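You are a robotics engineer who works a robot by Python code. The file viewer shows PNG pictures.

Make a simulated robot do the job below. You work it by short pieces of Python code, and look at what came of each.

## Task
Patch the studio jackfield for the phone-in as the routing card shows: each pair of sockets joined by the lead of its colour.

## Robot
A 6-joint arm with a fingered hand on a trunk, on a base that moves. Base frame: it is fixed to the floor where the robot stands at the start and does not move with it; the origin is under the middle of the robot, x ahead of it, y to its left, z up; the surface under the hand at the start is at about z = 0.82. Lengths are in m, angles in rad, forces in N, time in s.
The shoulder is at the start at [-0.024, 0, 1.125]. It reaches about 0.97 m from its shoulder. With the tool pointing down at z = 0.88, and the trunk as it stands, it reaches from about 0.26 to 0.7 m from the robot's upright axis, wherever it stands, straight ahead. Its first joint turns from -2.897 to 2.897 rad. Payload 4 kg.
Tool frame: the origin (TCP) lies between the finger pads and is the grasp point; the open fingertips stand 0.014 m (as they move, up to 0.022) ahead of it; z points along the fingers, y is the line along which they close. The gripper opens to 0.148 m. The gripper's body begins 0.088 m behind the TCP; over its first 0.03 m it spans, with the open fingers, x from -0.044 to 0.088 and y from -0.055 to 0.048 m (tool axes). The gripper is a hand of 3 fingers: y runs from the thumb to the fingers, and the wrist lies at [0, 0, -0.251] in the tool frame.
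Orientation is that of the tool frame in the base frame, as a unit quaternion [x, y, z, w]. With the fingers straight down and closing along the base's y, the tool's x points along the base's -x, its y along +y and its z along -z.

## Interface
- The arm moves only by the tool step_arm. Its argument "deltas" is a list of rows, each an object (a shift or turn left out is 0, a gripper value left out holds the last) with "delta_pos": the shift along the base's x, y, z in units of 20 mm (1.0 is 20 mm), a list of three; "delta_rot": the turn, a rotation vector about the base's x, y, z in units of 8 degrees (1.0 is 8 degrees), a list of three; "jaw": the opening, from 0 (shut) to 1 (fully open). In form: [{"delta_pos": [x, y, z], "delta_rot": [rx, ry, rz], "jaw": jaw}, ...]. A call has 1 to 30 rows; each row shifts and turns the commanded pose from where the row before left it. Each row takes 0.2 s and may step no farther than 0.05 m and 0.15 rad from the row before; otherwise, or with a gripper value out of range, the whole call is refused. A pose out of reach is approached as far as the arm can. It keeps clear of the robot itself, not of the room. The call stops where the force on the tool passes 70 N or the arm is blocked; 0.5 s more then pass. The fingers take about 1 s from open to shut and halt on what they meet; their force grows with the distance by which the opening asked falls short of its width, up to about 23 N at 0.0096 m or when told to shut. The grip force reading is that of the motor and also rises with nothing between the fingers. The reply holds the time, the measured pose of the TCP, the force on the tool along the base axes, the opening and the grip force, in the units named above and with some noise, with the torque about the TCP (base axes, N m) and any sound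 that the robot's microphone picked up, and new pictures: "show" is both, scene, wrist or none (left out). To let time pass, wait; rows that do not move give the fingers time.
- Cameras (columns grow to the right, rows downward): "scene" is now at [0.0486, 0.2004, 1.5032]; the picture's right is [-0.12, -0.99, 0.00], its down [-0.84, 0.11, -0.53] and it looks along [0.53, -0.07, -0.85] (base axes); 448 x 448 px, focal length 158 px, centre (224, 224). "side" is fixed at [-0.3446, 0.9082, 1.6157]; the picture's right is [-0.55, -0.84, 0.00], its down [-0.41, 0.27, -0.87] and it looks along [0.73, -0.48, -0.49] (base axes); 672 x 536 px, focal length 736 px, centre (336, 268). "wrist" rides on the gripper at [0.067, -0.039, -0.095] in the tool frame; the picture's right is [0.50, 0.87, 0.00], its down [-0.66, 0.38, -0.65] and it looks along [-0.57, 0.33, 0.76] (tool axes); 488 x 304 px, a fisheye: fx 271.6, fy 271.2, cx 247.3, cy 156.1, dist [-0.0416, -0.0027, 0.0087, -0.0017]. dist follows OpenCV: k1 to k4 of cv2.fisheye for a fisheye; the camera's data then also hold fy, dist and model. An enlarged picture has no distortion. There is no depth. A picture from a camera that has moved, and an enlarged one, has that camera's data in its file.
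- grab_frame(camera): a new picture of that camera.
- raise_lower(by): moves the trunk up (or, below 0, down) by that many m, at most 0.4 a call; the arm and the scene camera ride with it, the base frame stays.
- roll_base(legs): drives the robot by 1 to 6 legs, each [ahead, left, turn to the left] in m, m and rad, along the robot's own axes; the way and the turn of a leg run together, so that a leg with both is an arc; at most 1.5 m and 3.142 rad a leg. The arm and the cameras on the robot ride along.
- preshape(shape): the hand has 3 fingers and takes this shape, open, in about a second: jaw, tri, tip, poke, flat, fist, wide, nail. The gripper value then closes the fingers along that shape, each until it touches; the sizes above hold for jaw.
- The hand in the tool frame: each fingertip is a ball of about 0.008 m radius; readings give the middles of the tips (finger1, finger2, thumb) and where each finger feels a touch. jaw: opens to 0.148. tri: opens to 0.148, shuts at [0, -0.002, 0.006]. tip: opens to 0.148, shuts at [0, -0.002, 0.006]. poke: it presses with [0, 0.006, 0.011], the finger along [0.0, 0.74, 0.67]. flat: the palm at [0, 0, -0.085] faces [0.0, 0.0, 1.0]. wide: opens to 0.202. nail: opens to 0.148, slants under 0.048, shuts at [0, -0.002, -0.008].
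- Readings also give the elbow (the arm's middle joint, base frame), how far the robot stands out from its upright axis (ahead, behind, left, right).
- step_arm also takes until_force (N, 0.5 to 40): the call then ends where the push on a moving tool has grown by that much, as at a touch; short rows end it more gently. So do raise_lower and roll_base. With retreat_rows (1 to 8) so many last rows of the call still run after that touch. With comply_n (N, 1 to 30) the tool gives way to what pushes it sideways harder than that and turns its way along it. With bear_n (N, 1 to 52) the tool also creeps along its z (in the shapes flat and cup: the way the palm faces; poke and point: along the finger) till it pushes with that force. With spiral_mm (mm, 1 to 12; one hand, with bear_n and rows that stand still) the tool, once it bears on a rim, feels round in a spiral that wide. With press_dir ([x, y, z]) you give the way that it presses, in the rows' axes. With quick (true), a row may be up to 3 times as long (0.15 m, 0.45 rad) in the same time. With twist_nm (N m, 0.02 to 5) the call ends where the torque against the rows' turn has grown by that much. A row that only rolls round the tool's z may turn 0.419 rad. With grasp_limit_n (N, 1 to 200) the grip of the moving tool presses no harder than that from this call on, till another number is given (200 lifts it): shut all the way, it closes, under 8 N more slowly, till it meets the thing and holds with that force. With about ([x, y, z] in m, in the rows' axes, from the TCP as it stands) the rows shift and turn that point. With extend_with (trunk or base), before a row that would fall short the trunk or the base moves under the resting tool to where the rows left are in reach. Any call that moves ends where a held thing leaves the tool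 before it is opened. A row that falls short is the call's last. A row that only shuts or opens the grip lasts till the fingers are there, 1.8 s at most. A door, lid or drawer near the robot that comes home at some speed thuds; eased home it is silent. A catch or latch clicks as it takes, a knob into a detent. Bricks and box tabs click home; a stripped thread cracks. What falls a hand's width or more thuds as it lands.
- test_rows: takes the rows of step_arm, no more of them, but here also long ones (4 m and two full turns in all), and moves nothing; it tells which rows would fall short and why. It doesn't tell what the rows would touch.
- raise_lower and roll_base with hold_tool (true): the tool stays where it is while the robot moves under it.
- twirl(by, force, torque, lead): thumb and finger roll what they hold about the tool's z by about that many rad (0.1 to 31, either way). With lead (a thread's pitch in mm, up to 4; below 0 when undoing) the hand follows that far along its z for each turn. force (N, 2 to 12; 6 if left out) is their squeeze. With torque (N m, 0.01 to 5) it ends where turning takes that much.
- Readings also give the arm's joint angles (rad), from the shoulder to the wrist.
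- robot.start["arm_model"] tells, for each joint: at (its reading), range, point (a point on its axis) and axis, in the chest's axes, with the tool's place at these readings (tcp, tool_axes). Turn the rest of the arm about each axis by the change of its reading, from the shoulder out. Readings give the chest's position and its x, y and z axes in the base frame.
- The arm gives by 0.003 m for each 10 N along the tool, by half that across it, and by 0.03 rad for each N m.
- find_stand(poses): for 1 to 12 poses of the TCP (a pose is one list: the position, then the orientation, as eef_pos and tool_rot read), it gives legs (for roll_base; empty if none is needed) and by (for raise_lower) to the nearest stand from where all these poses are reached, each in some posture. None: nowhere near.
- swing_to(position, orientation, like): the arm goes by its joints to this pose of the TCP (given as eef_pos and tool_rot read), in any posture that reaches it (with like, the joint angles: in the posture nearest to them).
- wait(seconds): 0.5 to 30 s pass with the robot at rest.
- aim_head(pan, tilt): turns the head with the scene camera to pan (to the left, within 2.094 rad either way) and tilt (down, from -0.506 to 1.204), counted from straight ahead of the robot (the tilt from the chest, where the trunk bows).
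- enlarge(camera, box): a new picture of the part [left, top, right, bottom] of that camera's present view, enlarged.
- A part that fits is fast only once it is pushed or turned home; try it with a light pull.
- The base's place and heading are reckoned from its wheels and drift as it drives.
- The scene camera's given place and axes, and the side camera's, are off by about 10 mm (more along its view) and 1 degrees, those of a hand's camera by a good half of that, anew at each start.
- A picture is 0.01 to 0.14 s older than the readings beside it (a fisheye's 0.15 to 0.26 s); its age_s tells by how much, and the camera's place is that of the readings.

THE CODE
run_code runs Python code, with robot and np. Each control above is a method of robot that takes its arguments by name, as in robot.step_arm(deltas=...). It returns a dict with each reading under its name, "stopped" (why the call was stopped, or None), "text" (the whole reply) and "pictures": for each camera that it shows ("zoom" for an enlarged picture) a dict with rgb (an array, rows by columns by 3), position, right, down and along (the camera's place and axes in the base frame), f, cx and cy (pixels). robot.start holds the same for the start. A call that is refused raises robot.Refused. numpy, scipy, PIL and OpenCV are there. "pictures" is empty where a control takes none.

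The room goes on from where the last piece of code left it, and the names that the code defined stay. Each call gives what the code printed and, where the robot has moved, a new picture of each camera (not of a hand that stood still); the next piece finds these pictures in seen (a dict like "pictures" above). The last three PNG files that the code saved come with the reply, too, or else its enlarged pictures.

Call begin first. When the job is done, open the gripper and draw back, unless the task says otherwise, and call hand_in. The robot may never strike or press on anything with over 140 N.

Request:
begin()

```text
The code runs in /workdir/runs/start0.
clock: 0.0
eef_pos: [0.3861, 0.1729, 1.2955]
tool_rot: [0.001, 1.0, -0.001, 0.001]
force: [-0.3, 0.8, 0.5]
wrist_torque: [0.02, 0.03, -0.02]
width: 0.1479
grip_force: 0.1
shape: jaw
fingertips: [[0.0707, 0.0416, 0.0056], [-0.0712, 0.0408, 0.0062], [-0.0005, -0.0824, 0.0052]]
joint angles: [-0.457, 0.052, 0.0, 1.339, -0.059, 1.63, -1.121]
elbow: [0.0749, 0.0255, 1.4866]
trunk travel left (down, up): [-0.275, 0.042]
robot x, y, heading: [0.0009, -0.0042, -0.0]
stands out: [0.468, 0.278, 0.342, 0.26]
chest position: [-0.0536, 0.0014, 1.1296]
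chest axes: [[0.9912, 0.0, -0.1322], [0.0, 1.0, 0.0], [0.1322, 0.0, 0.9912]]
head pan, tilt: [-0.126, 1.012]
at 0 s; pictures: scene, wrist, side
```

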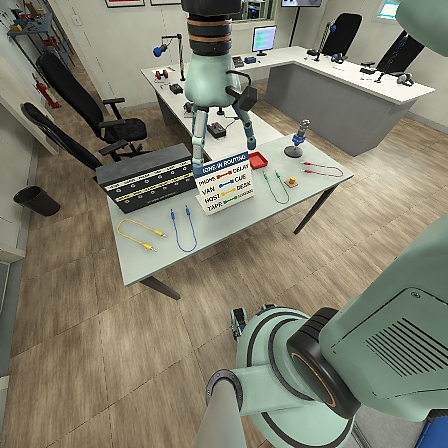

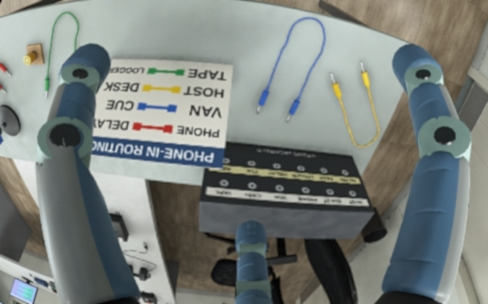

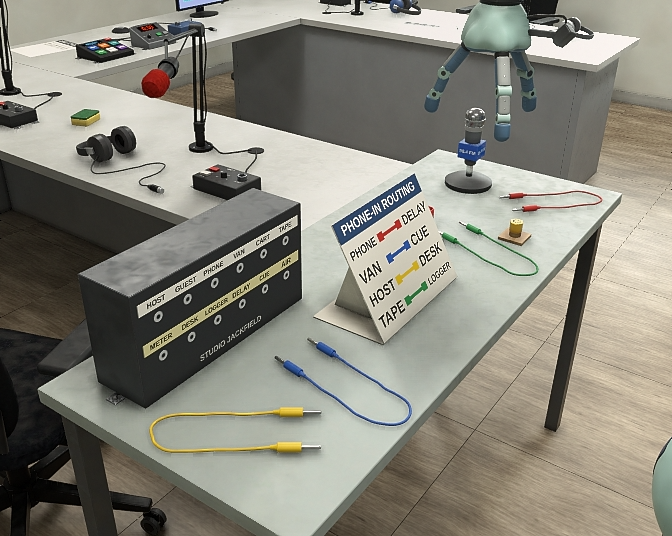

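```python
print(robot.start.keys())
print(robot.start['arm_model'])
for k,v in robot.start['pictures'].items():
    print(k,{a:b for a,b in v.items() if a!='rgb'})
r=robot.enlarge(camera='side',box=[70,180,320,420])
r=robot.enlarge(camera='side',box=[300,160,480,350])
r=robot.enlarge(camera='side',box=[130,310,430,480])
```

```text
dict_keys(['stopped', 'text', 'clock', 'eef_pos', 'tool_rot', 'force', 'wrist_torque', 'width', 'grip_force', 'shape', 'fingertips', 'joint angles', 'elbow', 'trunk travel left (down, up)', 'robot x, y, heading', 'stands out', 'chest position', 'chest axes', 'head pan, tilt', 'pictures', 'arm_model'])
{'at': [-0.45763, 0.05166, 0.0, 1.33884, -0.05899, 1.63101, -1.11998], 'range': [[-2.86234, 2.86234], [-1.46608, 2.05949], [0.0, 0.0], [0.03491, 2.56563], [-2.86234, 2.86234], [-2.00713, 2.00713], [-3.00197, 3.00197]], 'point': [[0.03, 0.0, -0.1675], [0.03, 0.0, 0.0], [0.0352, 0.0026, 0.1122], [0.0814, 0.0253, 0.3719], [0.1729, 0.0704, 0.4292], [0.3803, 0.1725, 0.4713], [0.3896, 0.1725, 0.4019]], 'axis': [[0.0, 0.0, -1.0], [-0.4418, 0.8971, 0.0], [0.0, 0.0, 0.0], [-0.4418, 0.8971, 0.0], [0.8826, 0.4346, 0.1793], [-0.4315, 0.9002, -0.058], [0.1332, 0.0, -0.9911]], 'slides': [False, False, False, False, False, False, False], 'tcp': [0.4137, 0.1725, 0.2229], 'tool_axes': [[-0.9911, 0.0003, -0.1332], [0.0003, 1.0, 0.0001], [0.1332, 0.0, -0.9911]]}
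scene {'position': array([0.0486, 0.2004, 1.5032]), 'right': array([-0.1247, -0.9922,  0.    ]), 'down': array([-0.8412,  0.1057, -0.5302]), 'along': array([ 0.5261, -0.0661, -0.8478]), 'f': 158.2, 'cx': 224.0, 'cy': 224.0, 'age_s': 0.037}
wrist {'position': array([0.3183, 0.133 , 1.3889]), 'right': array([-0.4994,  0.8664, -0.0018]), 'down': array([0.6536, 0.378 , 0.6557]), 'along': array([ 0.5688,  0.3263, -0.7551]), 'f': 271.6, 'cx': 247.3, 'cy': 156.1, 'fy': 271.2, 'dist': array([-0.0416, -0.0027,  0.0087, -0.0017]), 'model': 'fisheye', 'age_s': 0.242}
side {'position': array([-0.3446,  0.9082,  1.6157]), 'right': array([-0.5467, -0.8373,  0.    ]), 'down': array([-0.4101,  0.2678, -0.8719]), 'along': array([ 0.73  , -0.4767, -0.4898]), 'f': 736.3, 'cx': 336.0, 'cy': 268.0, 'age_s': 0.091}
at 0 s; pictures: 002_zoom.png, 003_zoom.png, 004_zoom.png
```

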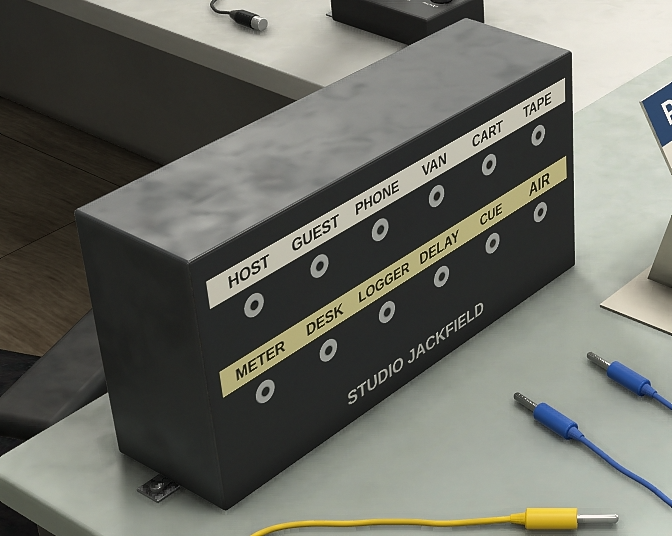

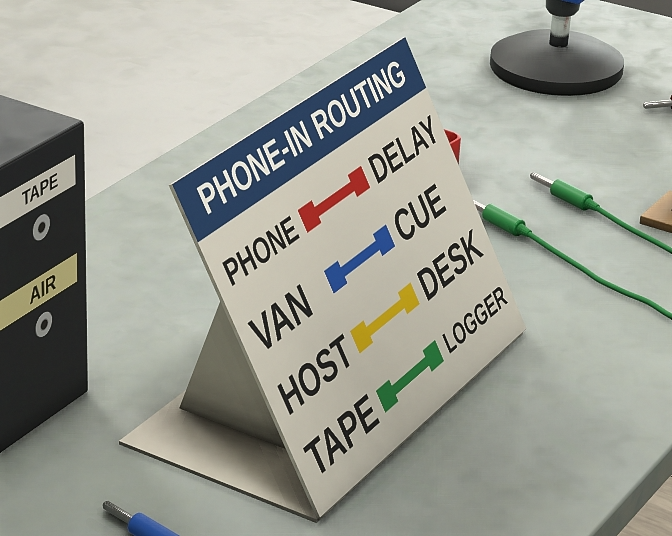

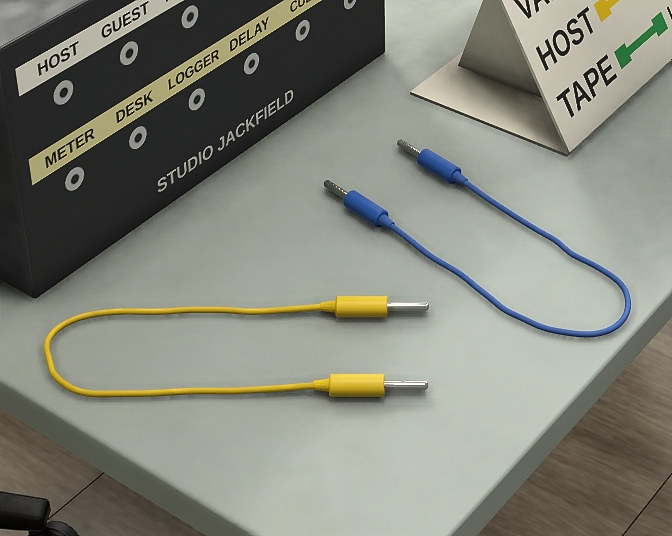

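```python
import cv2, time
from PIL import Image
from scipy.spatial.transform import Rotation as Rot
np.set_printoptions(precision=4,suppress=True,linewidth=150)
def ray(p,u,v):
    if p.get('model')=='fisheye':
        K=np.array([[p['f'],0,p['cx']],[0,p['fy'],p['cy']],[0,0,1.]])
        xy=cv2.fisheye.undistortPoints(np.array([[[u,v]]],float),K,np.array(p['dist'],float).reshape(4,1))[0,0]
    else:
        xy=[(u-p['cx'])/p['f'],(v-p['cy'])/p.get('fy',p['f'])]
    d=np.array(p['along'])+xy[0]*np.array(p['right'])+xy[1]*np.array(p['down'])
    return np.array(p['position']),d/np.linalg.norm(d)
def onz(p,u,v,z):
    o,d=ray(p,u,v); return o+d*(z-o[2])/d[2]
def proj(p,X):
    X=np.array(X,float)-p['position']
    c=np.array([X@p['right'],X@p['down'],X@p['along']])
    if p.get('model')=='fisheye':
        r=np.hypot(c[0],c[1]); th=np.arctan2(r,c[2]); k=p['dist']
        td=th*(1+k[0]*th**2+k[1]*th**4+k[2]*th**6+k[3]*th**8)
        return np.array([p['cx']+p['f']*td*c[0]/r,p['cy']+p['fy']*td*c[1]/r])
    return np.array([p['cx']+p['f']*c[0]/c[2],p['cy']+p.get('fy',p['f'])*c[1]/c[2]])
def tri(rays):
    A=np.zeros((3,3));b=np.zeros(3)
    for o,d in rays:
        M=np.eye(3)-np.outer(d,d);A+=M;b+=M@o
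    X=np.linalg.solve(A,b)
    return X,[float(np.linalg.norm(np.cross(X-o,d))) for o,d in rays]
S0=robot.start['pictures']
z1=robot.enlarge(camera='scene',box=[85,130,215,260])['pictures']['zoom']
z2=robot.enlarge(camera='scene',box=[230,110,360,240])['pictures']['zoom']
z3=robot.enlarge(camera='side',box=[420,150,630,300])['pictures']['zoom']
print({a:b for a,b in z1.items() if a!='rgb'},z1['rgb'].shape)
for n,uv in dict(y1=(291,412),y2=(289,447),b1=(293,368),b2=(326,349),g1=(449,238),g2=(473,229),r1=(516,196),r2=(531,208),jl=(145,407),jr=(301,298),jb=(98,381),c1=(383,343),c2=(456,279),c3=(313,317),t1=(38,389),t2=(622,193),t3=(440,150)).items():
    print(n,onz(S0['side'],*uv,0.82))
```

```text
{'position': array([0.0486, 0.2004, 1.5032]), 'right': array([-0.1247, -0.9922,  0.    ]), 'down': array([-0.8412,  0.1057, -0.5302]), 'along': array([ 0.5261, -0.0661, -0.8478]), 'f': 545.1, 'cx': 479.0, 'cy': 323.9, 'age_s': 0.037} (448, 448, 3)
y1 [0.4787 0.4585 0.82  ]
y2 [0.4096 0.5021 0.82  ]
b1 [0.5793 0.3961 0.82  ]
b2 [0.5959 0.3161 0.82  ]
g1 [ 0.8164 -0.171   0.82  ]
g2 [ 0.8213 -0.2517  0.82  ]
r1 [ 0.9073 -0.4836  0.82  ]
r2 [ 0.8309 -0.4604  0.82  ]
jl [0.6213 0.6541 0.82  ]
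jr [0.7752 0.263  0.82  ]
jb [0.732  0.6977 0.82  ]
c1 [0.5539 0.2167 0.82  ]
c2 [ 0.6599 -0.0558  0.82  ]
c3 [0.7009 0.2797 0.82  ]
t1 [0.7663 0.7903 0.82  ]
t2 [ 0.7655 -0.7372  0.82  ]
t3 [ 1.2885 -0.5417  0.82  ]
at 0 s; pictures: 005_zoom.png, 006_zoom.png, 007_zoom.png
```

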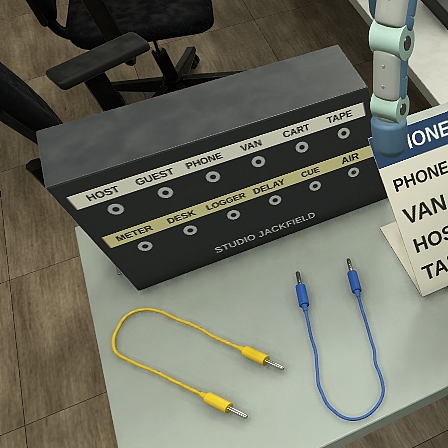

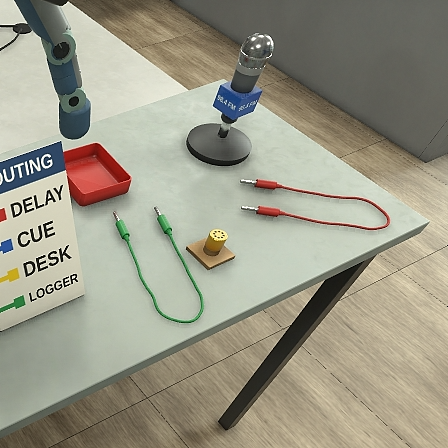

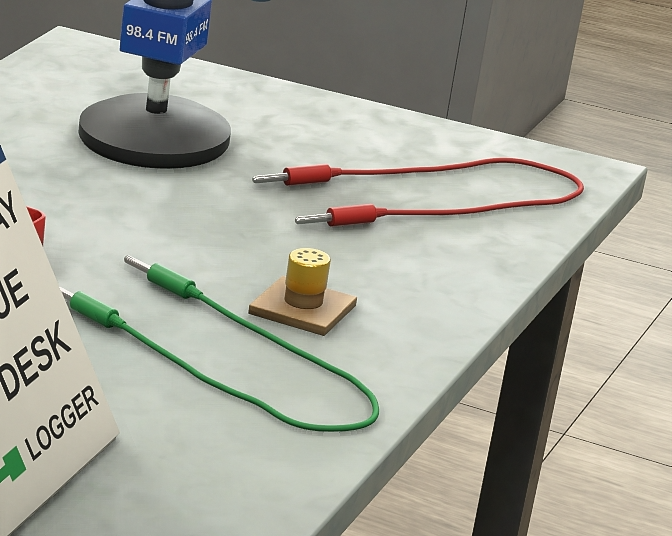

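```python
s1=robot.enlarge(camera='side',box=[70,180,320,420])['pictures']['zoom']
s3=robot.enlarge(camera='side',box=[130,310,430,480])['pictures']['zoom']
pairs=dict(HOST=((115,209),(254,304)),TAPE=((344,133),(538,135)),METER=((145,246),(265,391)),AIR=((353,172),(540,212)),
 bl=((137,291),(226,509)),tl=((43,197),(189,262)),tlb=((37,131),(76,212)),trb=((337,45),(467,19)))
for n,(a,b) in pairs.items(): print(n,tri([ray(z1,*a),ray(s1,*b)]))
pairs=dict(y1=((255,355),(361,306)),y2=((216,402),(357,385)),y1t=((284,368),(429,307)),y2t=((247,415),(428,385)),b1=((302,294),(366,207)),b2=((353,280),(439,165)),b1t=((297,271),(326,182)),b2t=((349,258),(399,142)))
for n,(a,b) in pairs.items(): print(n,tri([ray(z1,*a),ray(s3,*b)]))
pairs=dict(g1=((122,229),(96,309)),g2=((164,224),(172,281)),r1=((266,184),(308,174)),r2=((267,211),(352,214)),r1t=((240,181),(253,179)),r2t=((242,208),(296,220)),corner=((429,223),(647,168)),mic=((218,145),(154,128)),cap=((217,234),(310,256)))
for n,(a,b) in pairs.items(): print(n,tri([ray(z2,*a),ray(z3,*b)]))
```

```text
HOST (array([0.6131, 0.6112, 0.9823]), [0.00545332441588118, 0.0054533244158813015])
TAPE (array([0.7306, 0.3153, 0.9807]), [0.006288566118546025, 0.006288566118546091])
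METER (array([0.6142, 0.6115, 0.9069]), [0.005622544175157408, 0.005622544175157441])
AIR (array([0.7293, 0.3166, 0.9076]), [0.006239044379353659, 0.006239044379353842])
bl (array([0.595 , 0.6575, 0.8319]), [0.005984608365625153, 0.005984608365624996])
tl (array([0.5856, 0.6573, 1.0421]), [0.00955385601866002, 0.009553856018660038])
tlb (array([0.7076, 0.6988, 1.0388]), [0.004970892279205607, 0.004970892279205365])
trb (array([0.8557, 0.3138, 1.0401]), [0.006469638049503684, 0.0064696380495042494])
y1 (array([0.4559, 0.4672, 0.8359]), [0.004617912625832328, 0.004617912625832462])
y2 (array([0.3877, 0.5106, 0.8377]), [0.003446299554195816, 0.0034462995541959113])
y1t (array([0.4307, 0.426 , 0.8343]), [0.0042594794452832105, 0.004259479445283212])
y2t (array([0.3649, 0.469 , 0.8347]), [0.0031117971671979967, 0.003111797167198193])
b1 (array([0.553 , 0.4065, 0.8369]), [0.004803451047277989, 0.0048034510472780316])
b2 (array([0.5683, 0.3301, 0.838 ]), [0.0043418263404545855, 0.004341826340454344])
b1t (array([0.5986, 0.4164, 0.8363]), [0.0050555288560375534, 0.00505552885603756])
b2t (array([0.617 , 0.3375, 0.8337]), [0.0053885250239061955, 0.0053885250239058225])
g1 (array([ 0.778 , -0.1448,  0.8387]), [0.006467281784452995, 0.006467281784452868])
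g2 (array([ 0.7829, -0.2234,  0.8378]), [0.006928198743701541, 0.0069281987437015725])
r1 (array([ 0.8685, -0.4504,  0.8374]), [0.007812731304451793, 0.007812731304451993])
r2 (array([ 0.7885, -0.4165,  0.8419]), [0.0070906950676368685, 0.007090695067636798])
r1t (array([ 0.8844, -0.405 ,  0.8373]), [0.008446128471356135, 0.00844612847135576])
r2t (array([ 0.8099, -0.3794,  0.8366]), [0.008442103704136311, 0.008442103704136209])
corner (array([ 0.7209, -0.6867,  0.8425]), [0.008113675980854981, 0.008113675980855157])
mic (array([ 0.9997, -0.403 ,  0.8397]), [0.010428789485254471, 0.010428789485254407])
cap (array([ 0.7037, -0.2781,  0.8771]), [0.005771924297908422, 0.005771924297908357])
at 0 s; pictures: 008_zoom.png, 009_zoom.png
```

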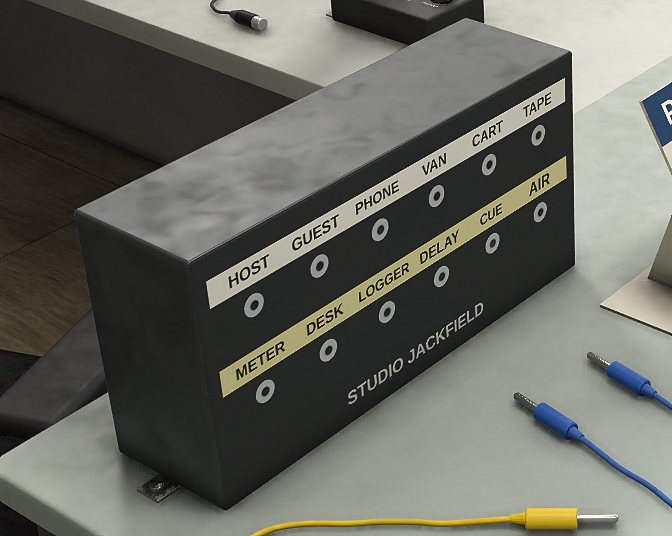

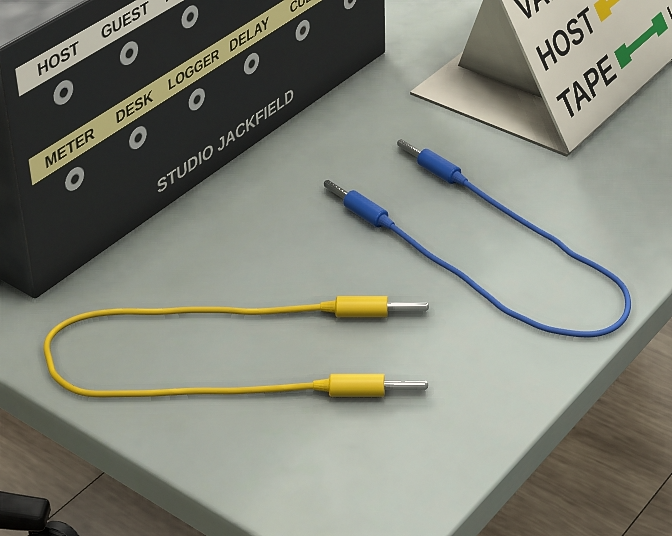

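```python
for sh in ['jaw','tri','tip','nail']:
    r=robot.preshape(shape=sh)
    print(sh,r['width'],r['fingertips'])
    for j in [0.4,0.3,0.2,0.12,0.05]:
        r=robot.step_arm(deltas=[{'jaw':j},{'jaw':j}])
        print('  ',j,r['width'],r['fingertips'])
        if j==0.12 and sh!='tri':
            z=robot.enlarge(camera='side',box=[400,0,600,160])
print(r['text'])
```

```text
jaw 0.1479 [[0.0707, 0.0416, 0.0056], [-0.0712, 0.0408, 0.0062], [-0.0005, -0.0824, 0.0052]]
   0.4 0.0591 [[0.0318, 0.0201, 0.0055], [-0.0321, 0.0198, 0.0055], [-0.0001, -0.0367, 0.0062]]
   0.3 0.0433 [[0.0259, 0.0151, 0.0062], [-0.0257, 0.0151, 0.0056], [-0.0008, -0.0299, 0.0071]]
   0.2 0.0284 [[0.0151, 0.0087, 0.0044], [-0.016, 0.008, 0.0046], [-0.0004, -0.0206, 0.0057]]
   0.12 0.0173 [[0.0139, 0.008, 0.0061], [-0.0131, 0.0083, 0.0063], [-0.0003, -0.0168, 0.0059]]
   0.05 0.0068 [[0.0091, 0.0047, 0.0059], [-0.0078, 0.0051, 0.0056], [0.0003, -0.0106, 0.0048]]
tri 0.1407 [[0.0705, 0.0396, 0.0071], [-0.07, 0.0401, 0.0065], [-0.0002, -0.0806, 0.0064]]
   0.4 0.0594 [[0.0326, 0.0182, 0.0055], [-0.0326, 0.0175, 0.0062], [0.0006, -0.0376, 0.0066]]
   0.3 0.0441 [[0.0247, 0.0144, 0.0057], [-0.025, 0.0142, 0.0062], [-0.0003, -0.0304, 0.0061]]
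   0.2 0.0296 [[0.0203, 0.0102, 0.0061], [-0.0199, 0.0113, 0.0058], [0.0002, -0.0231, 0.0062]]
   0.12 0.0182 [[0.014, 0.0085, 0.0051], [-0.0139, 0.0083, 0.0061], [0.0003, -0.0173, 0.007]]
   0.05 0.0084 [[0.0069, 0.0048, 0.0033], [-0.006, 0.0036, 0.0039], [0.0002, -0.008, 0.0044]]
tip 0.1396 [[0.0691, 0.0398, 0.0076], [-0.0702, 0.0397, 0.0075], [0.0005, -0.0812, 0.0062]]
   0.4 0.0591 [[0.0323, 0.018, 0.0052], [-0.0315, 0.0183, 0.0051], [0.0003, -0.0371, 0.0059]]
   0.3 0.0427 [[0.0258, 0.0142, 0.0062], [-0.026, 0.015, 0.006], [0.0003, -0.0305, 0.0055]]
   0.2 0.0293 [[0.019, 0.0111, 0.0062], [-0.02, 0.0127, 0.0066], [0.0001, -0.0231, 0.006]]
   0.12 0.0189 [[0.0133, 0.0078, 0.0052], [-0.0144, 0.0077, 0.0048], [-0.0002, -0.0175, 0.0049]]
   0.05 0.0069 [[0.0102, 0.0057, 0.0055], [-0.01, 0.0058, 0.0062], [-0.0003, -0.0106, 0.0063]]
nail 0.1476 [[0.0703, 0.0402, 0.0073], [-0.0702, 0.0403, 0.008], [0.0, -0.0807, 0.0068]]
   0.4 0.0575 [[0.0321, 0.0189, -0.0023], [-0.0315, 0.0176, -0.002], [0.0002, -0.0374, -0.0013]]
   0.3 0.0425 [[0.0249, 0.0139, -0.0083], [-0.0241, 0.0147, -0.009], [-0.0001, -0.0293, -0.0078]]
   0.2 0.0285 [[0.0197, 0.0108, -0.0076], [-0.0189, 0.0109, -0.008], [-0.0001, -0.023, -0.0074]]
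   0.12 0.0169 [[0.0128, 0.008, -0.0095], [-0.0123, 0.0069, -0.0091], [0.0002, -0.0161, -0.0083]]
   0.05 0.0075 [[0.0079, 0.0055, -0.0089], [-0.0073, 0.005, -0.0091], [-0.0002, -0.0116, -0.0089]]
clock: 31.2
eef_pos: [0.3861, 0.1729, 1.2955]
tool_rot: [0.001, 1.0, -0.001, 0.001]
force: [0.3, 0.7, 0.1]
mean force: [-0.11, -0.12, -0.26]
wrist_torque: [0.01, -0.01, 0.01]
width: 0.0075
grip_force: 0.1
shape: nail
fingertips: [[0.0079, 0.0055, -0.0089], [-0.0073, 0.005, -0.0091], [-0.0002, -0.0116, -0.0089]]
joint angles: [-0.457, 0.052, 0.0, 1.339, -0.059, 1.63, -1.121]
elbow: [0.0749, 0.0255, 1.4866]
joints allow a turn about the tool's z of: [4.014, -1.745]
trunk travel left (down, up): [-0.275, 0.042]
robot x, y, heading: [0.0009, -0.0042, -0.0]
stands out: [0.446, 0.278, 0.342, 0.26]
chest position: [-0.0536, 0.0014, 1.1296]
chest axes: [[0.9912, 0.0, -0.1322], [0.0, 1.0, 0.0], [0.1322, 0.0, 0.9912]]
head pan, tilt: [-0.126, 1.012]
at 31 s; pictures: scene, wrist, side, 015_zoom.png, 028_zoom.png, 035_zoom.png
```

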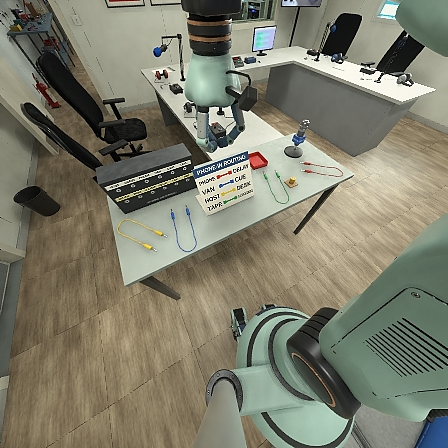

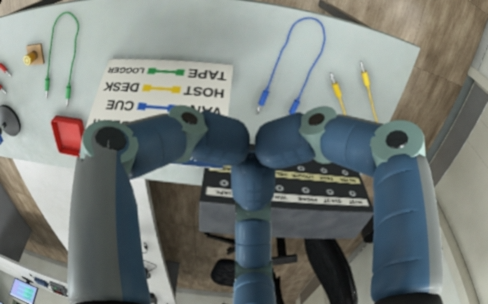

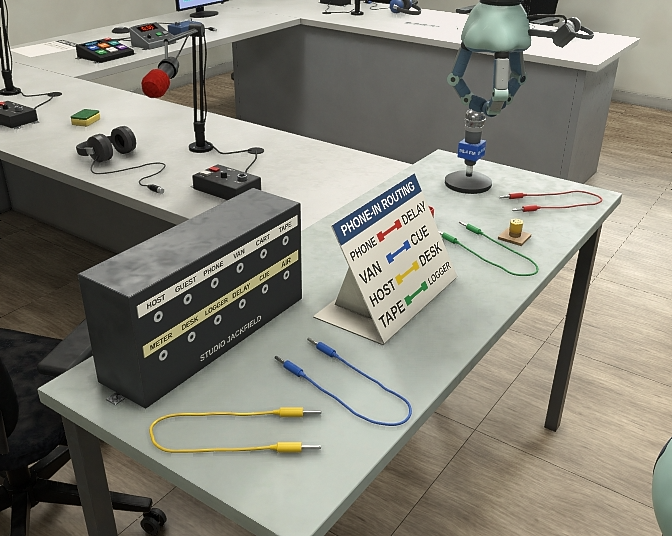

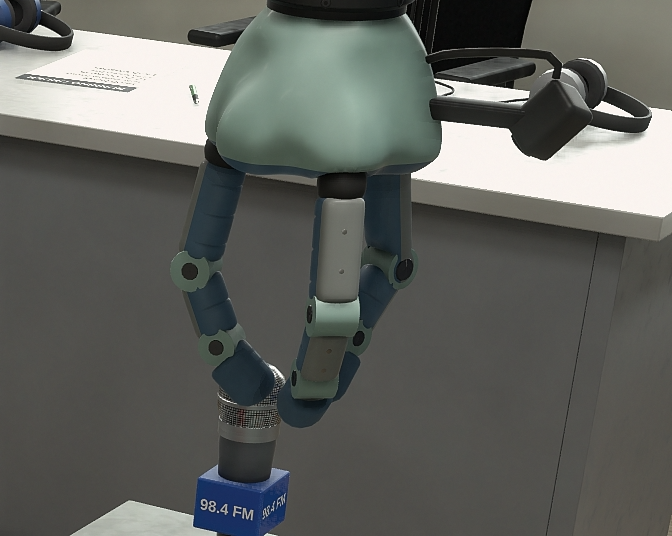

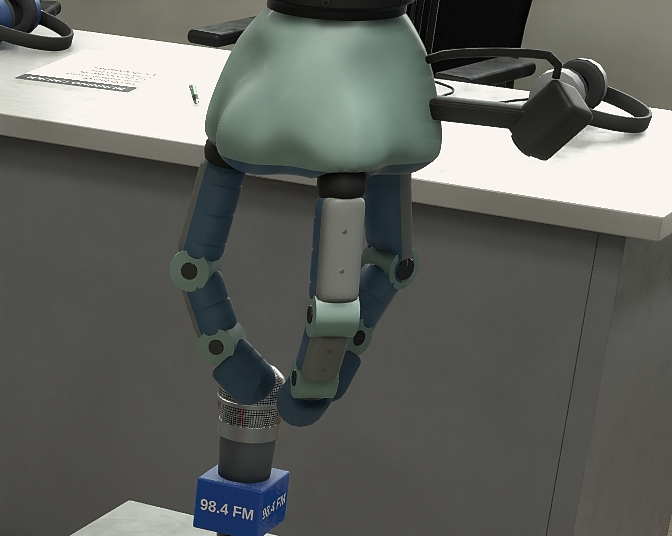

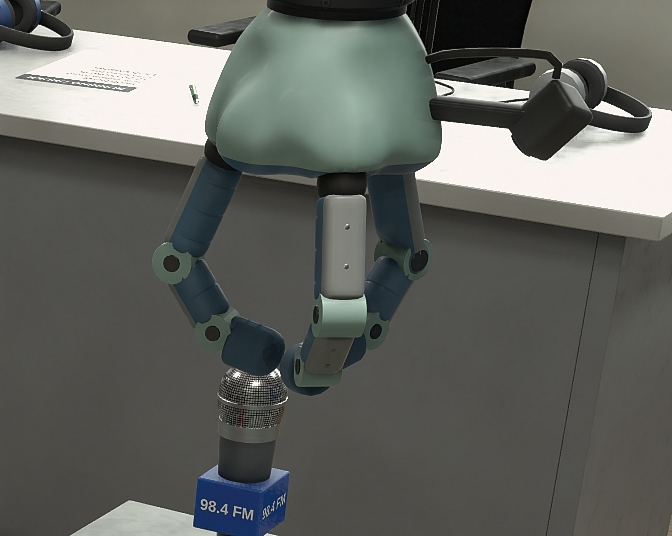

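```python
AM=robot.start['arm_model']
last=r
def upd(r):
    global last
    last=r; return r
def pose(r=None):
    r=r or last
    return np.array(r['eef_pos'],float),Rot.from_quat(r['tool_rot'])
def fk(q,r=None):
    r=r or last
    R=np.eye(3);t=np.zeros(3);pts=[]
    for i in range(7):
        a=np.array(AM['axis'][i],float);p=np.array(AM['point'][i],float)
        pts.append(R@p+t)
        if not a.any(): continue
        Ri=Rot.from_rotvec(a/np.linalg.norm(a)*(q[i]-AM['at'][i])).as_matrix()
        t=R@(p-Ri@p)+t;R=R@Ri
    C=np.array(r['chest axes']).T;c=np.array(r['chest position'])
    return c+C@(R@np.array(AM['tcp'])+t),Rot.from_matrix(C@R@np.array(AM['tool_axes']).T),[c+C@p for p in pts]
from scipy.optimize import least_squares
idx=[0,1,3,4,5,6]
def ik(P,R,q0=None,r=None):
    q0=np.array((r or last)['joint angles'] if q0 is None else q0,float)
    lo=np.array([AM['range'][i][0] for i in idx]);hi=np.array([AM['range'][i][1] for i in idx])
    def f(x):
        q=np.zeros(7);q[idx]=x;p,RR,_=fk(q,r)
        return np.r_[p-P,0.2*(RR*R.inv()).as_rotvec()]
    s=least_squares(f,np.clip(q0[idx],lo+1e-3,hi-1e-3),bounds=(lo,hi))
    q=np.zeros(7);q[idx]=s.x
    return q,np.linalg.norm(s.fun)
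def tiltR(head,beta,roll=0):
    # plug heading (deg), hand elevation beta (deg), thumb up/forward
    b=np.radians(beta);c,s=np.cos(b),np.sin(b)
    M=np.array([[0,-1,0],[-s,0,-c],[c,0,-s]]).T
    return Rot.from_euler('z',head,degrees=True)*Rot.from_euler('x',roll,degrees=True)*Rot.from_matrix(M)
p,R,pts=fk(last['joint angles']);print(p,R.as_quat(),np.array(pts))
for uv in [(125,286),(353,175),(108,203)]: print(onz(S0['scene'],*uv,0.82))
for uv in [(330,536),(255,536),(38,389)]: print(onz(S0['side'],*uv,0.82))
n=np.array([0.929,0.369,0]);t=np.array([-0.369,0.929,0])
for nm,P,h in [('b1',[0.545,0.405,0.835],12),('b2',[0.56,0.33,0.835],10),('B5',[0.68,0.365,0.905],21.6),('T1',[0.585,0.6,0.98],21.6),('T6',[0.70,0.305,0.98],21.6),('g1',[0.77,-0.145,0.835],12)]:
    for q0 in ([-0.5,0.6,0,1.2,-1.2,0.6,1],[-0.5,0.6,0,1.2,1.2,-0.6,-1]):
        print(nm,*ik(np.array(P),tiltR(h,40),q0))
```

```text
[0.3863 0.1738 1.2956] [-0.0001  1.      0.0001  0.0007] [[-0.046   0.0014  0.9596]
 [-0.0239  0.0014  1.1256]
 [-0.0038  0.004   1.2362]
 [ 0.0764  0.0267  1.4874]
 [ 0.1747  0.0718  1.5321]
 [ 0.3859  0.1738  1.5463]
 [ 0.386   0.1738  1.4762]]
[0.2262 0.5863 0.82  ]
[ 0.7332 -0.707   0.82  ]
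[0.6894 0.7693 0.82  ]
[0.2323 0.5411 0.82  ]
[0.2872 0.6252 0.82  ]
[0.7663 0.7903 0.82  ]
b1 [-0.7443  0.9243  0.      1.6601 -2.2015  0.5815 -0.5637] 7.775001147030259e-11
b1 [-0.7442  0.9243  0.      1.66    0.9402 -0.5812  2.5776] 1.943746414853298e-09
b2 [-0.6259  0.8691  0.      1.7921 -2.4053  0.6015 -0.404 ] 4.786397754938136e-09
b2 [-0.6258  0.869   0.      1.7918  0.7364 -0.6012  2.7373] 9.120765763311362e-14
B5 [-0.506   0.895   0.      1.3778 -2.2937  0.1833 -0.8081] 3.969372447551893e-14
B5 [-0.5059  0.895   0.      1.3776  0.8488 -0.1829  2.3325] 2.4449919926971227e-13
T1 [-0.8935  1.0321  0.      0.9018 -1.048   0.5322 -1.8962] 8.648520857358804e-11
T1 [-0.8934  1.032   0.      0.9021  2.0935 -0.5319  1.2455] 4.2756817123382074e-13
T6 [-0.4082  0.7383  0.      1.433  -2.0061  0.0608 -1.157 ] 1.0400457470677546e-09
T6 [-0.4081  0.7383  0.      1.4328  1.1381 -0.0606  1.9819] 5.698563838753366e-11
g1 [ 0.2928  1.0989  0.      1.1413 -1.4657 -0.4046 -1.9926] 1.0380410472195794e-09
g1 [0.293  1.099  0.     1.1412 1.6755 0.4048 1.1492] 5.938950140762282e-09
at 31 s; pictures: none, as the robot has not moved
```

```python
s2=robot.enlarge(camera='side',box=[300,160,480,350])['pictures']['zoom']
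def uvz(X): return np.array([n@X,t@X,X[2]])
def xyz(u,v,z): return u*n+v*t+np.array([0,0,z])
for nm,(a,b) in dict(ctl=((369,137),(171,187)),cbl=((421,297),(318,520)),cbb=((380,226),(119,442))).items():
    X,e=tri([ray(z1,*a),ray(s2,*b)]);print(nm,X,uvz(X),e)
for nm,(a,b) in dict(ctr=((63,140),(407,38)),cbr=((87,296),(525,331))).items():
    X,e=tri([ray(z2,*a),ray(s2,*b)]);print(nm,X,uvz(X),e)
print('wheel',onz(S0['scene'],238,305,0.08),onz(S0['scene'],268,305,0.08),'leg',uvz(onz(S0['scene'],178,298,0)),uvz(onz(S0['scene'],296,232,0)))
T=[('b1',(0.655,0.175,0.835),12),('B2',(0.765,0.277,0.905),21.6),('B5',(0.765,0.087,0.905),21.6),('T1',(0.765,0.341,0.98),21.6),('T6',(0.765,0.023,0.98),21.6),('g1',(0.66,-0.422,0.835),12)]
for (u0,v0,dz) in [(0,0,0),(0.06,-0.15,0),(0.06,-0.15,-0.1),(0.06,-0.1,-0.15),(0.0,0,-0.2)]:
    rr=dict(last);H=Rot.from_euler('z',21.6,degrees=True)
    rr['chest position']=xyz(u0,v0,dz)+H.apply(last['chest position']);rr['chest axes']=H.apply(np.array(last['chest axes']))
    print(u0,v0,dz)
    for nm,P,h in T:
        q,e=ik(xyz(*P),tiltR(h,40),[-0.5,0.6,0,1.2,-1.2,0.6,-1],rr);print('   ',nm,q,round(e,4))
robot.enlarge(camera='scene',box=[180,270,400,448]);
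```

```text
ctl [0.6433 0.2703 1.0363] [0.6974 0.0137 1.0363] [0.003867618322240292, 0.003867618322240206]
cbl [0.5282 0.2302 0.8331] [0.5756 0.019  0.8331] [0.005050487859115897, 0.005050487859115979]
cbb [0.6819 0.2874 0.8292] [0.7395 0.0154 0.8292] [0.004995986177911418, 0.004995986177911501]
ctr [ 0.7539 -0.0077  1.0365] [ 0.6975 -0.2854  1.0365] [0.005389740824156121, 0.005389740824156136]
cbr [ 0.6416 -0.0497  0.8284] [ 0.5777 -0.283   0.8284] [0.008272585845989538, 0.008272585845989508]
wheel [0.1559 0.0735 0.08  ] [ 0.1258 -0.1657  0.08  ] leg [0.4719 0.4292 0.    ] [ 0.4757 -0.9205  0.    ]
0 0 0
    b1 [-0.3899  0.9046  0.      1.6436 -2.1725  0.5559 -0.552 ] 0.0
    B2 [-0.4323  1.0331  0.      1.0596 -1.3422  0.3717 -1.5731] 0.0
    B5 [-0.1432  0.8823  0.      1.3718 -2.3207  0.1654 -0.7369] 0.0
    T1 [-0.524   1.0225  0.      0.8564 -0.971   0.5372 -1.9428] 0.0
    T6 [-0.0381  0.7369  0.      1.4138 -1.9859  0.0351 -1.135 ] 0.0
    g1 [ 0.6557  1.1116  0.      1.1638 -1.4025 -0.4257 -2.0169] 0.0
0.06 -0.15 0
    b1 [-0.6779  0.9662  0.      1.5302 -1.7795  0.6895 -0.7457] 0.0
    B2 [-0.6688  1.1462  0.      0.8493 -1.1807  0.6017 -1.6329] 0.0
    B5 [-0.4128  0.8568  0.      1.4528 -1.9236  0.3693 -0.9642] 0.0
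    T1 [-0.7462  1.3516  0.      0.2109 -0.815   0.9014 -2.1033] 0.0018
    T6 [-0.3145  0.6687  0.      1.5694 -1.8539  0.2755 -1.1046] 0.0
    g1 [ 0.4929  0.8642  0.      1.7774 -0.5699 -0.5499 -2.8037] 0.0
0.06 -0.15 -0.1
    b1 [-0.6928  0.7623  0.      1.5925 -1.5946  0.6827 -0.9697] 0.0
    B2 [-0.6809  0.9952  0.      0.8614 -1.0163  0.6753 -1.8319] 0.0
    B5 [-0.422   0.6832  0.      1.4605 -1.4763  0.3548 -1.4353] 0.0
    T1 [-0.7566  1.2184  0.      0.2109 -0.7569  0.9811 -2.2082] 0.0077
    T6 [-0.3221  0.5182  0.      1.5177 -1.1499  0.2971 -1.8317] 0.0
    g1 [ 0.5055  0.641   0.      1.8382 -0.7827 -0.4269 -2.5754] 0.0
0.06 -0.1 -0.15
    b1 [-0.6271  0.6049  0.      1.7217 -1.6056  0.6347 -1.0136] 0.0
    B2 [-0.6268  0.8222  0.      1.0505 -1.0139  0.6228 -1.8546] 0.0
    B5 [-0.3442  0.5631  0.      1.5183 -1.3002  0.3001 -1.6636] 0.0
    T1 [-0.7125  0.9674  0.      0.5577 -0.7742  0.9099 -2.1674] 0.0
    T6 [-0.2355  0.424   0.      1.5201 -0.7791  0.2841 -2.2551] 0.0
    g1 [ 0.5963  0.5945  0.      1.7383 -1.209  -0.398  -2.1845] 0.0
0.0 0 -0.2
    b1 [-0.4093  0.5127  0.      1.6889 -1.5425  0.4658 -1.2505] 0.0
    B2 [-0.4497  0.7735  0.      0.9737 -0.7499  0.5686 -2.223 ] 0.0
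    B5 [-0.1497  0.5874  0.      1.303  -0.4724  0.2804 -2.6045] 0.0
    T1 [-0.5441  0.9442  0.      0.4335 -0.5817  0.9196 -2.4488] 0.0
    T6 [-0.0454  0.5095  0.      1.2179 -0.1223  0.4105 -3.002 ] 0.0023
    g1 [ 0.6818  0.7728  0.      1.2183 -1.9969 -0.4871 -1.3749] 0.0
at 31 s; pictures: 038_zoom.png, 039_zoom.png
```

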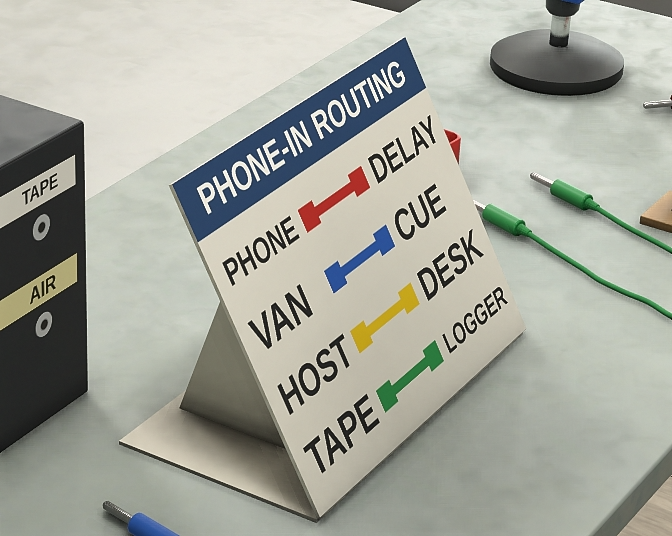

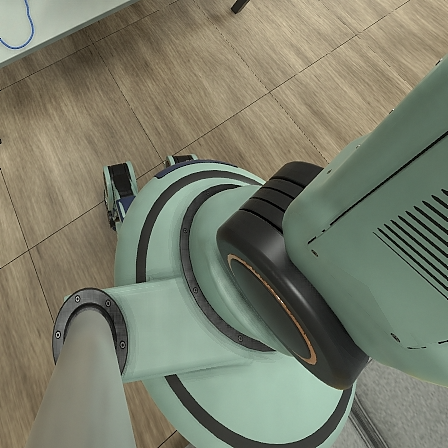

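```python
def rows_to(P,R=None,step=0.03,rstep=0.1,frm=None,nmin=1):
    p0,R0=frm or pose()
    R=R0 if R is None else R
    dp=np.array(P,float)-p0;rv=(R*R0.inv()).as_rotvec()
    N=int(max(nmin,np.ceil(np.linalg.norm(dp)/step),np.ceil(np.linalg.norm(rv)/rstep)))
    return [{'delta_pos':(dp/N/0.02).tolist(),'delta_rot':(rv/N/np.radians(8)).tolist()} for _ in range(N)]
def simq(rows,q=None,verbose=True):
    p,R=pose();q=np.array(last['joint angles']) if q is None else q;out=[]
    for i,rw in enumerate(rows):
        p=p+np.array(rw.get('delta_pos',[0,0,0]))*0.02;R=Rot.from_rotvec(np.array(rw.get('delta_rot',[0,0,0]))*np.radians(8))*R
        q,e=ik(p,R,q);out.append(np.r_[q,e])
    out=np.array(out)
    if verbose: print(out[np.unique(np.r_[np.arange(0,len(out),max(1,len(out)//6)),len(out)-1])])
    return out
def st(r=None):
    r=r or last;p,R=pose(r)
    print('uvz',uvz(p),'F(uvz)',uvz(np.array(r.get('mean force',r['force']))).round(1),'w',r['width'],'gf',r['grip_force'],'q',r['joint angles'],'stop',r['stopped'])
    known=('clock','eef_pos','tool_rot','force','mean force','wrist_torque','width','grip_force','shape','fingertips','joint angles','elbow','trunk travel','robot x','stands out','chest','head pan','joints allow')
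    for l in r['text'].split('\n'):
        if l.strip() and not l.startswith(known): print('   >',l)
def run(rows,**k):
    for i in range(0,len(rows),30):
        r=upd(robot.step_arm(deltas=rows[i:i+30],**k))
        if r['stopped']: print('STOPPED',r['stopped']);break
    return r
def go(P,R=None,step=0.03,rstep=0.1,quiet=False,**k):
    r=run(rows_to(P,R,step,rstep),**k)
    p,RR=pose()
    if not quiet: st();print('   err mm',(p-P)*1000, 'rot err deg',None if R is None else np.degrees((RR*R.inv()).magnitude()).round(2))
    return r
upd(robot.preshape(shape='tri'))
upd(robot.step_arm(deltas=[{'jaw':0.3}]))
H0=21.6
rows=rows_to(xyz(0.62,0.24,1.12),tiltR(H0,45))
print(len(rows));simq(rows);print(robot.test_rows(deltas=rows)['text'])
```

```text
21
[[-0.5033  0.0598  0.      1.3576 -0.1044  1.5852 -1.16    0.    ]
 [-0.627   0.0905  0.      1.4111 -0.2318  1.4458 -1.2807  0.    ]
 [-0.7255  0.1254  0.      1.4686 -0.3565  1.2967 -1.3998  0.    ]
 [-0.7994  0.1651  0.      1.527  -0.4813  1.1372 -1.5162  0.    ]
 [-0.8492  0.2109  0.      1.581  -0.6102  0.9684 -1.6288  0.    ]
 [-0.8762  0.2649  0.      1.6237 -0.7485  0.7932 -1.7358  0.    ]
 [-0.8822  0.3295  0.      1.6467 -0.9011  0.6159 -1.8358  0.    ]
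 [-0.8763  0.3796  0.      1.6463 -1.0119  0.4993 -1.8987  0.    ]]
every row is in reach
fingertips at the last pose, as now bent (base frame): [[0.49, 0.425, 1.104], [0.471, 0.473, 1.104], [0.509, 0.461, 1.135]]
at 35 s; pictures: scene, wrist, side
```

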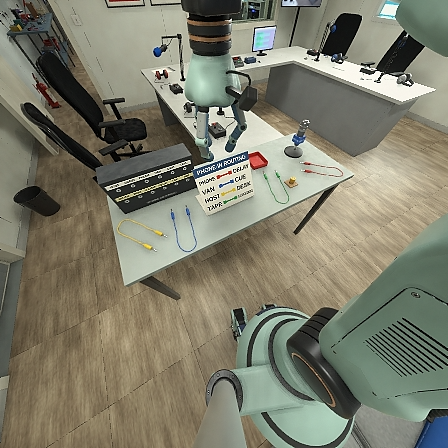

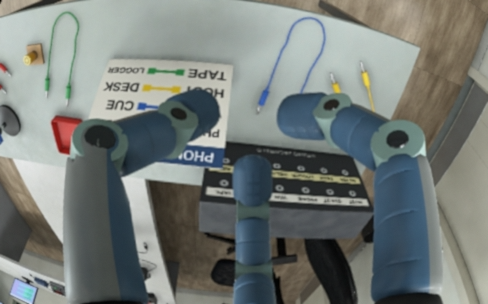

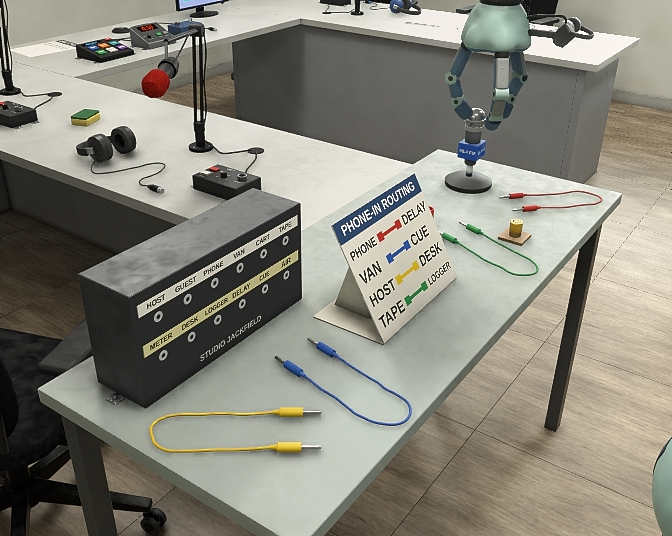

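```python
go(xyz(0.62,0.24,1.12),tiltR(H0,45))
go(xyz(0.66,0.19,0.98),tiltR(H0,40))
upd(robot.step_arm(deltas=[{'jaw':0.7},{},{}]))
r=upd(robot.aim_head(pan=0.35,tilt=0.72));print(r['text'])
```

```text
uvz [0.6221 0.2396 1.1193] F(uvz) [-0.2  0.5 -0.1] w 0.0451 gf 0.0 q [-0.874, 0.387, 0.0, 1.634, -0.991, 0.501, -1.92] stop None
   err mm [ 2.48  0.76 -0.7 ] rot err deg 0.32
uvz [0.6551 0.1903 0.9781] F(uvz) [ 0.4  0.1 -1. ] w 0.0451 gf 0.0 q [-0.745, 0.614, 0.0, 1.754, -2.054, 0.386, -0.89] stop None
   err mm [-4.23 -1.15 -1.9 ] rot err deg 0.41
clock: 43.7
eef_pos: [0.5386, 0.4193, 0.9782]
tool_rot: [0.75, -0.508, 0.24, -0.349]
force: [0.4, 0.3, 0.2]
wrist_torque: [-0.02, -0.02, -0.03]
width: 0.1003
grip_force: 0.1
shape: tri
fingertips: [[0.0519, 0.0303, 0.0062], [-0.0526, 0.0308, 0.0058], [0.0002, -0.0597, 0.0056]]
joint angles: [-0.745, 0.614, 0.0, 1.754, -2.053, 0.386, -0.892]
elbow: [0.1904, 0.168, 1.383]
trunk travel left (down, up): [-0.275, 0.042]
robot x, y, heading: [0.0009, -0.0042, -0.0]
stands out: [0.592, 0.278, 0.478, 0.26]
chest position: [-0.0536, 0.0014, 1.1296]
chest axes: [[0.9912, 0.0, -0.1322], [0.0, 1.0, 0.0], [0.1322, 0.0, 0.9912]]
head pan, tilt: [0.349, 0.723]
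at 44 s; pictures: scene, wrist, side
```

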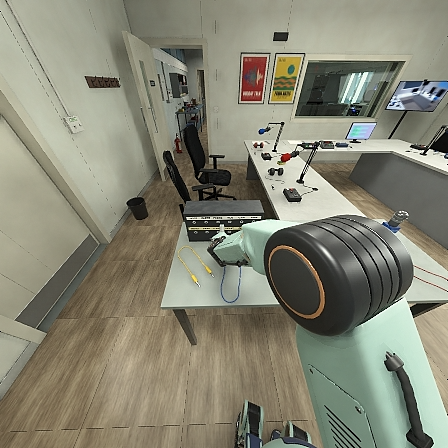

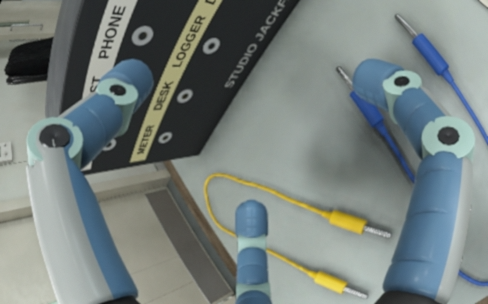

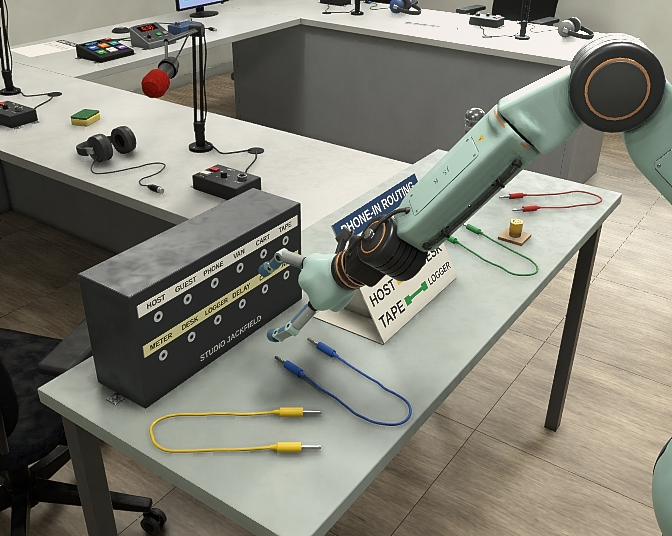

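```python
views=[]
def snap(cam='wrist'):
    r=upd(robot.wait(seconds=0.5))
    g=robot.grab_frame(camera=cam)
    p=dict(g['pictures'][cam]);p['eef']=pose(r);return p
upd(robot.step_arm(deltas=[{'jaw':1.0},{},{}]))
for (u,v,z,h,b,ro) in [(0.66,0.19,0.98,H0,30,0),(0.66,0.2,0.97,H0-25,25,0),(0.68,0.27,0.97,H0-25,15,0),(0.68,0.2,0.95,H0,35,-50),(0.69,0.25,0.96,H0,30,-30),(0.64,0.2,1.02,H0-15,30,-20)]:
    rows=rows_to(xyz(u,v,z),tiltR(h,b,ro));o=simq(rows,verbose=False)
    p,R,pts=fk(o[-1,:7]);print(o[-1],'cam',uvz(p+R.apply([0.067,-0.039,-0.095])),'wrist',uvz(pts[5]),'tips',[uvz(p+R.apply(f)).round(3) for f in last['fingertips']])
```

```text
[-0.7487  0.6426  0.      1.8355 -2.4522  0.5914 -0.492   0.    ] cam [0.5967 0.1229 1.0613] wrist [0.4425 0.1901 1.1053] tips [array([0.645, 0.119, 0.942]), array([0.645, 0.26 , 0.941]), array([0.706, 0.19 , 1.048])]
[-0.9144  0.8179  0.      1.5972 -1.8243  0.9501 -0.7311  0.    ] cam [0.5681 0.1687 1.0455] wrist [0.4538 0.296  1.0759] tips [array([0.62 , 0.141, 0.931]), array([0.679, 0.268, 0.93 ]), array([0.696, 0.183, 1.042])]
[-1.0097  1.0048  0.      1.3503 -1.8473  1.1265 -0.7491  0.    ] cam [0.5771 0.2437 1.0323] wrist [0.4602 0.3723 1.0349] tips [array([0.646, 0.208, 0.93 ]), array([0.705, 0.335, 0.929]), array([0.704, 0.259, 1.048])]
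[-0.9113  0.9316  0.      1.468  -1.8178  1.0223 -1.6946  0.    ] cam [0.6241 0.223  1.0569] wrist [0.4744 0.3101 1.0424] tips [array([0.662, 0.126, 0.981]), array([0.661, 0.216, 0.873]), array([0.732, 0.249, 0.99 ])]
[-0.9213  0.8806  0.      1.4838 -1.8997  0.835  -1.3741  0.    ] cam [0.6267 0.2325 1.0639] wrist [0.4726 0.3127 1.0685] tips [array([0.675, 0.17 , 0.962]), array([0.675, 0.291, 0.892]), array([0.736, 0.284, 1.019])]
[-0.9406  0.6844  0.      1.6488 -1.6814  0.9293 -1.2608  0.    ] cam [0.5698 0.1822 1.1193] wrist [0.4411 0.2976 1.1378] tips [array([0.605, 0.127, 1.008]), array([0.639, 0.254, 0.96 ]), array([0.69 , 0.211, 1.084])]
at 45 s; pictures: scene, wrist, side
```

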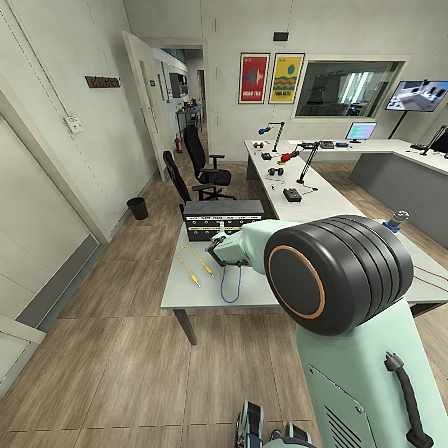

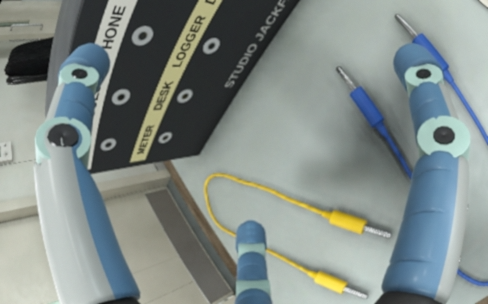

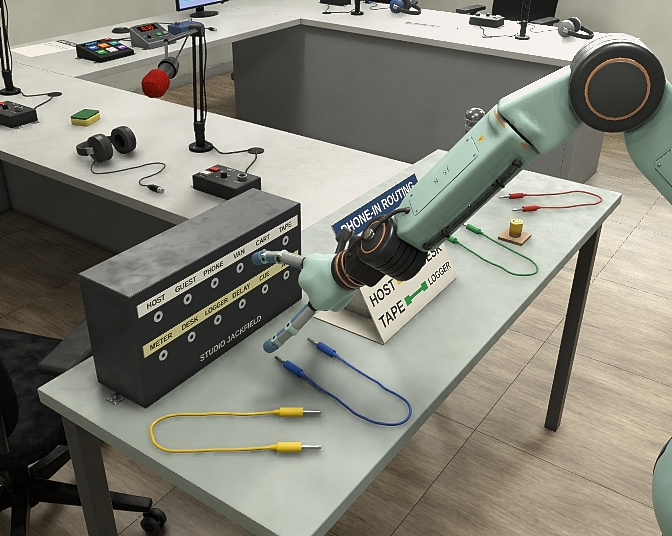

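```python
views=[snap()]
for (u,v,z,h,b,ro) in [(0.66,0.17,0.97,H0,25,0),(0.66,0.17,0.97,H0-25,25,0),(0.68,0.27,0.97,H0-25,15,0),(0.68,0.2,0.97,H0,35,-50),(0.69,0.25,0.97,H0,30,-30),(0.64,0.2,1.02,H0-15,30,-20),(0.68,0.22,0.98,H0-15,30,15)]:
    go(xyz(u,v,z),tiltR(h,b,ro),quiet=True)
    if last['stopped']: break
    views.append(snap())
def sheet(ims,cols,name):
    h=max(i.shape[0] for i in ims);w=max(i.shape[1] for i in ims);rws=(len(ims)+cols-1)//cols
    S=np.zeros((rws*h,cols*w,3),np.uint8)
    for k,i in enumerate(ims): S[(k//cols)*h:(k//cols)*h+i.shape[0],(k%cols)*w:(k%cols)*w+i.shape[1]]=i
    Image.fromarray(S).save(name)
sheet([v['rgb'] for v in views],3,'views.png');st()
```

```text
uvz [0.6811 0.2197 0.9782] F(uvz) [0.1 0.1 0. ] w 0.1475 gf 0.0 q [-0.833, 0.737, 0.0, 1.663, -2.122, 0.653, -0.41] stop None
at 59 s; pictures: scene, wrist, side, views.png
```

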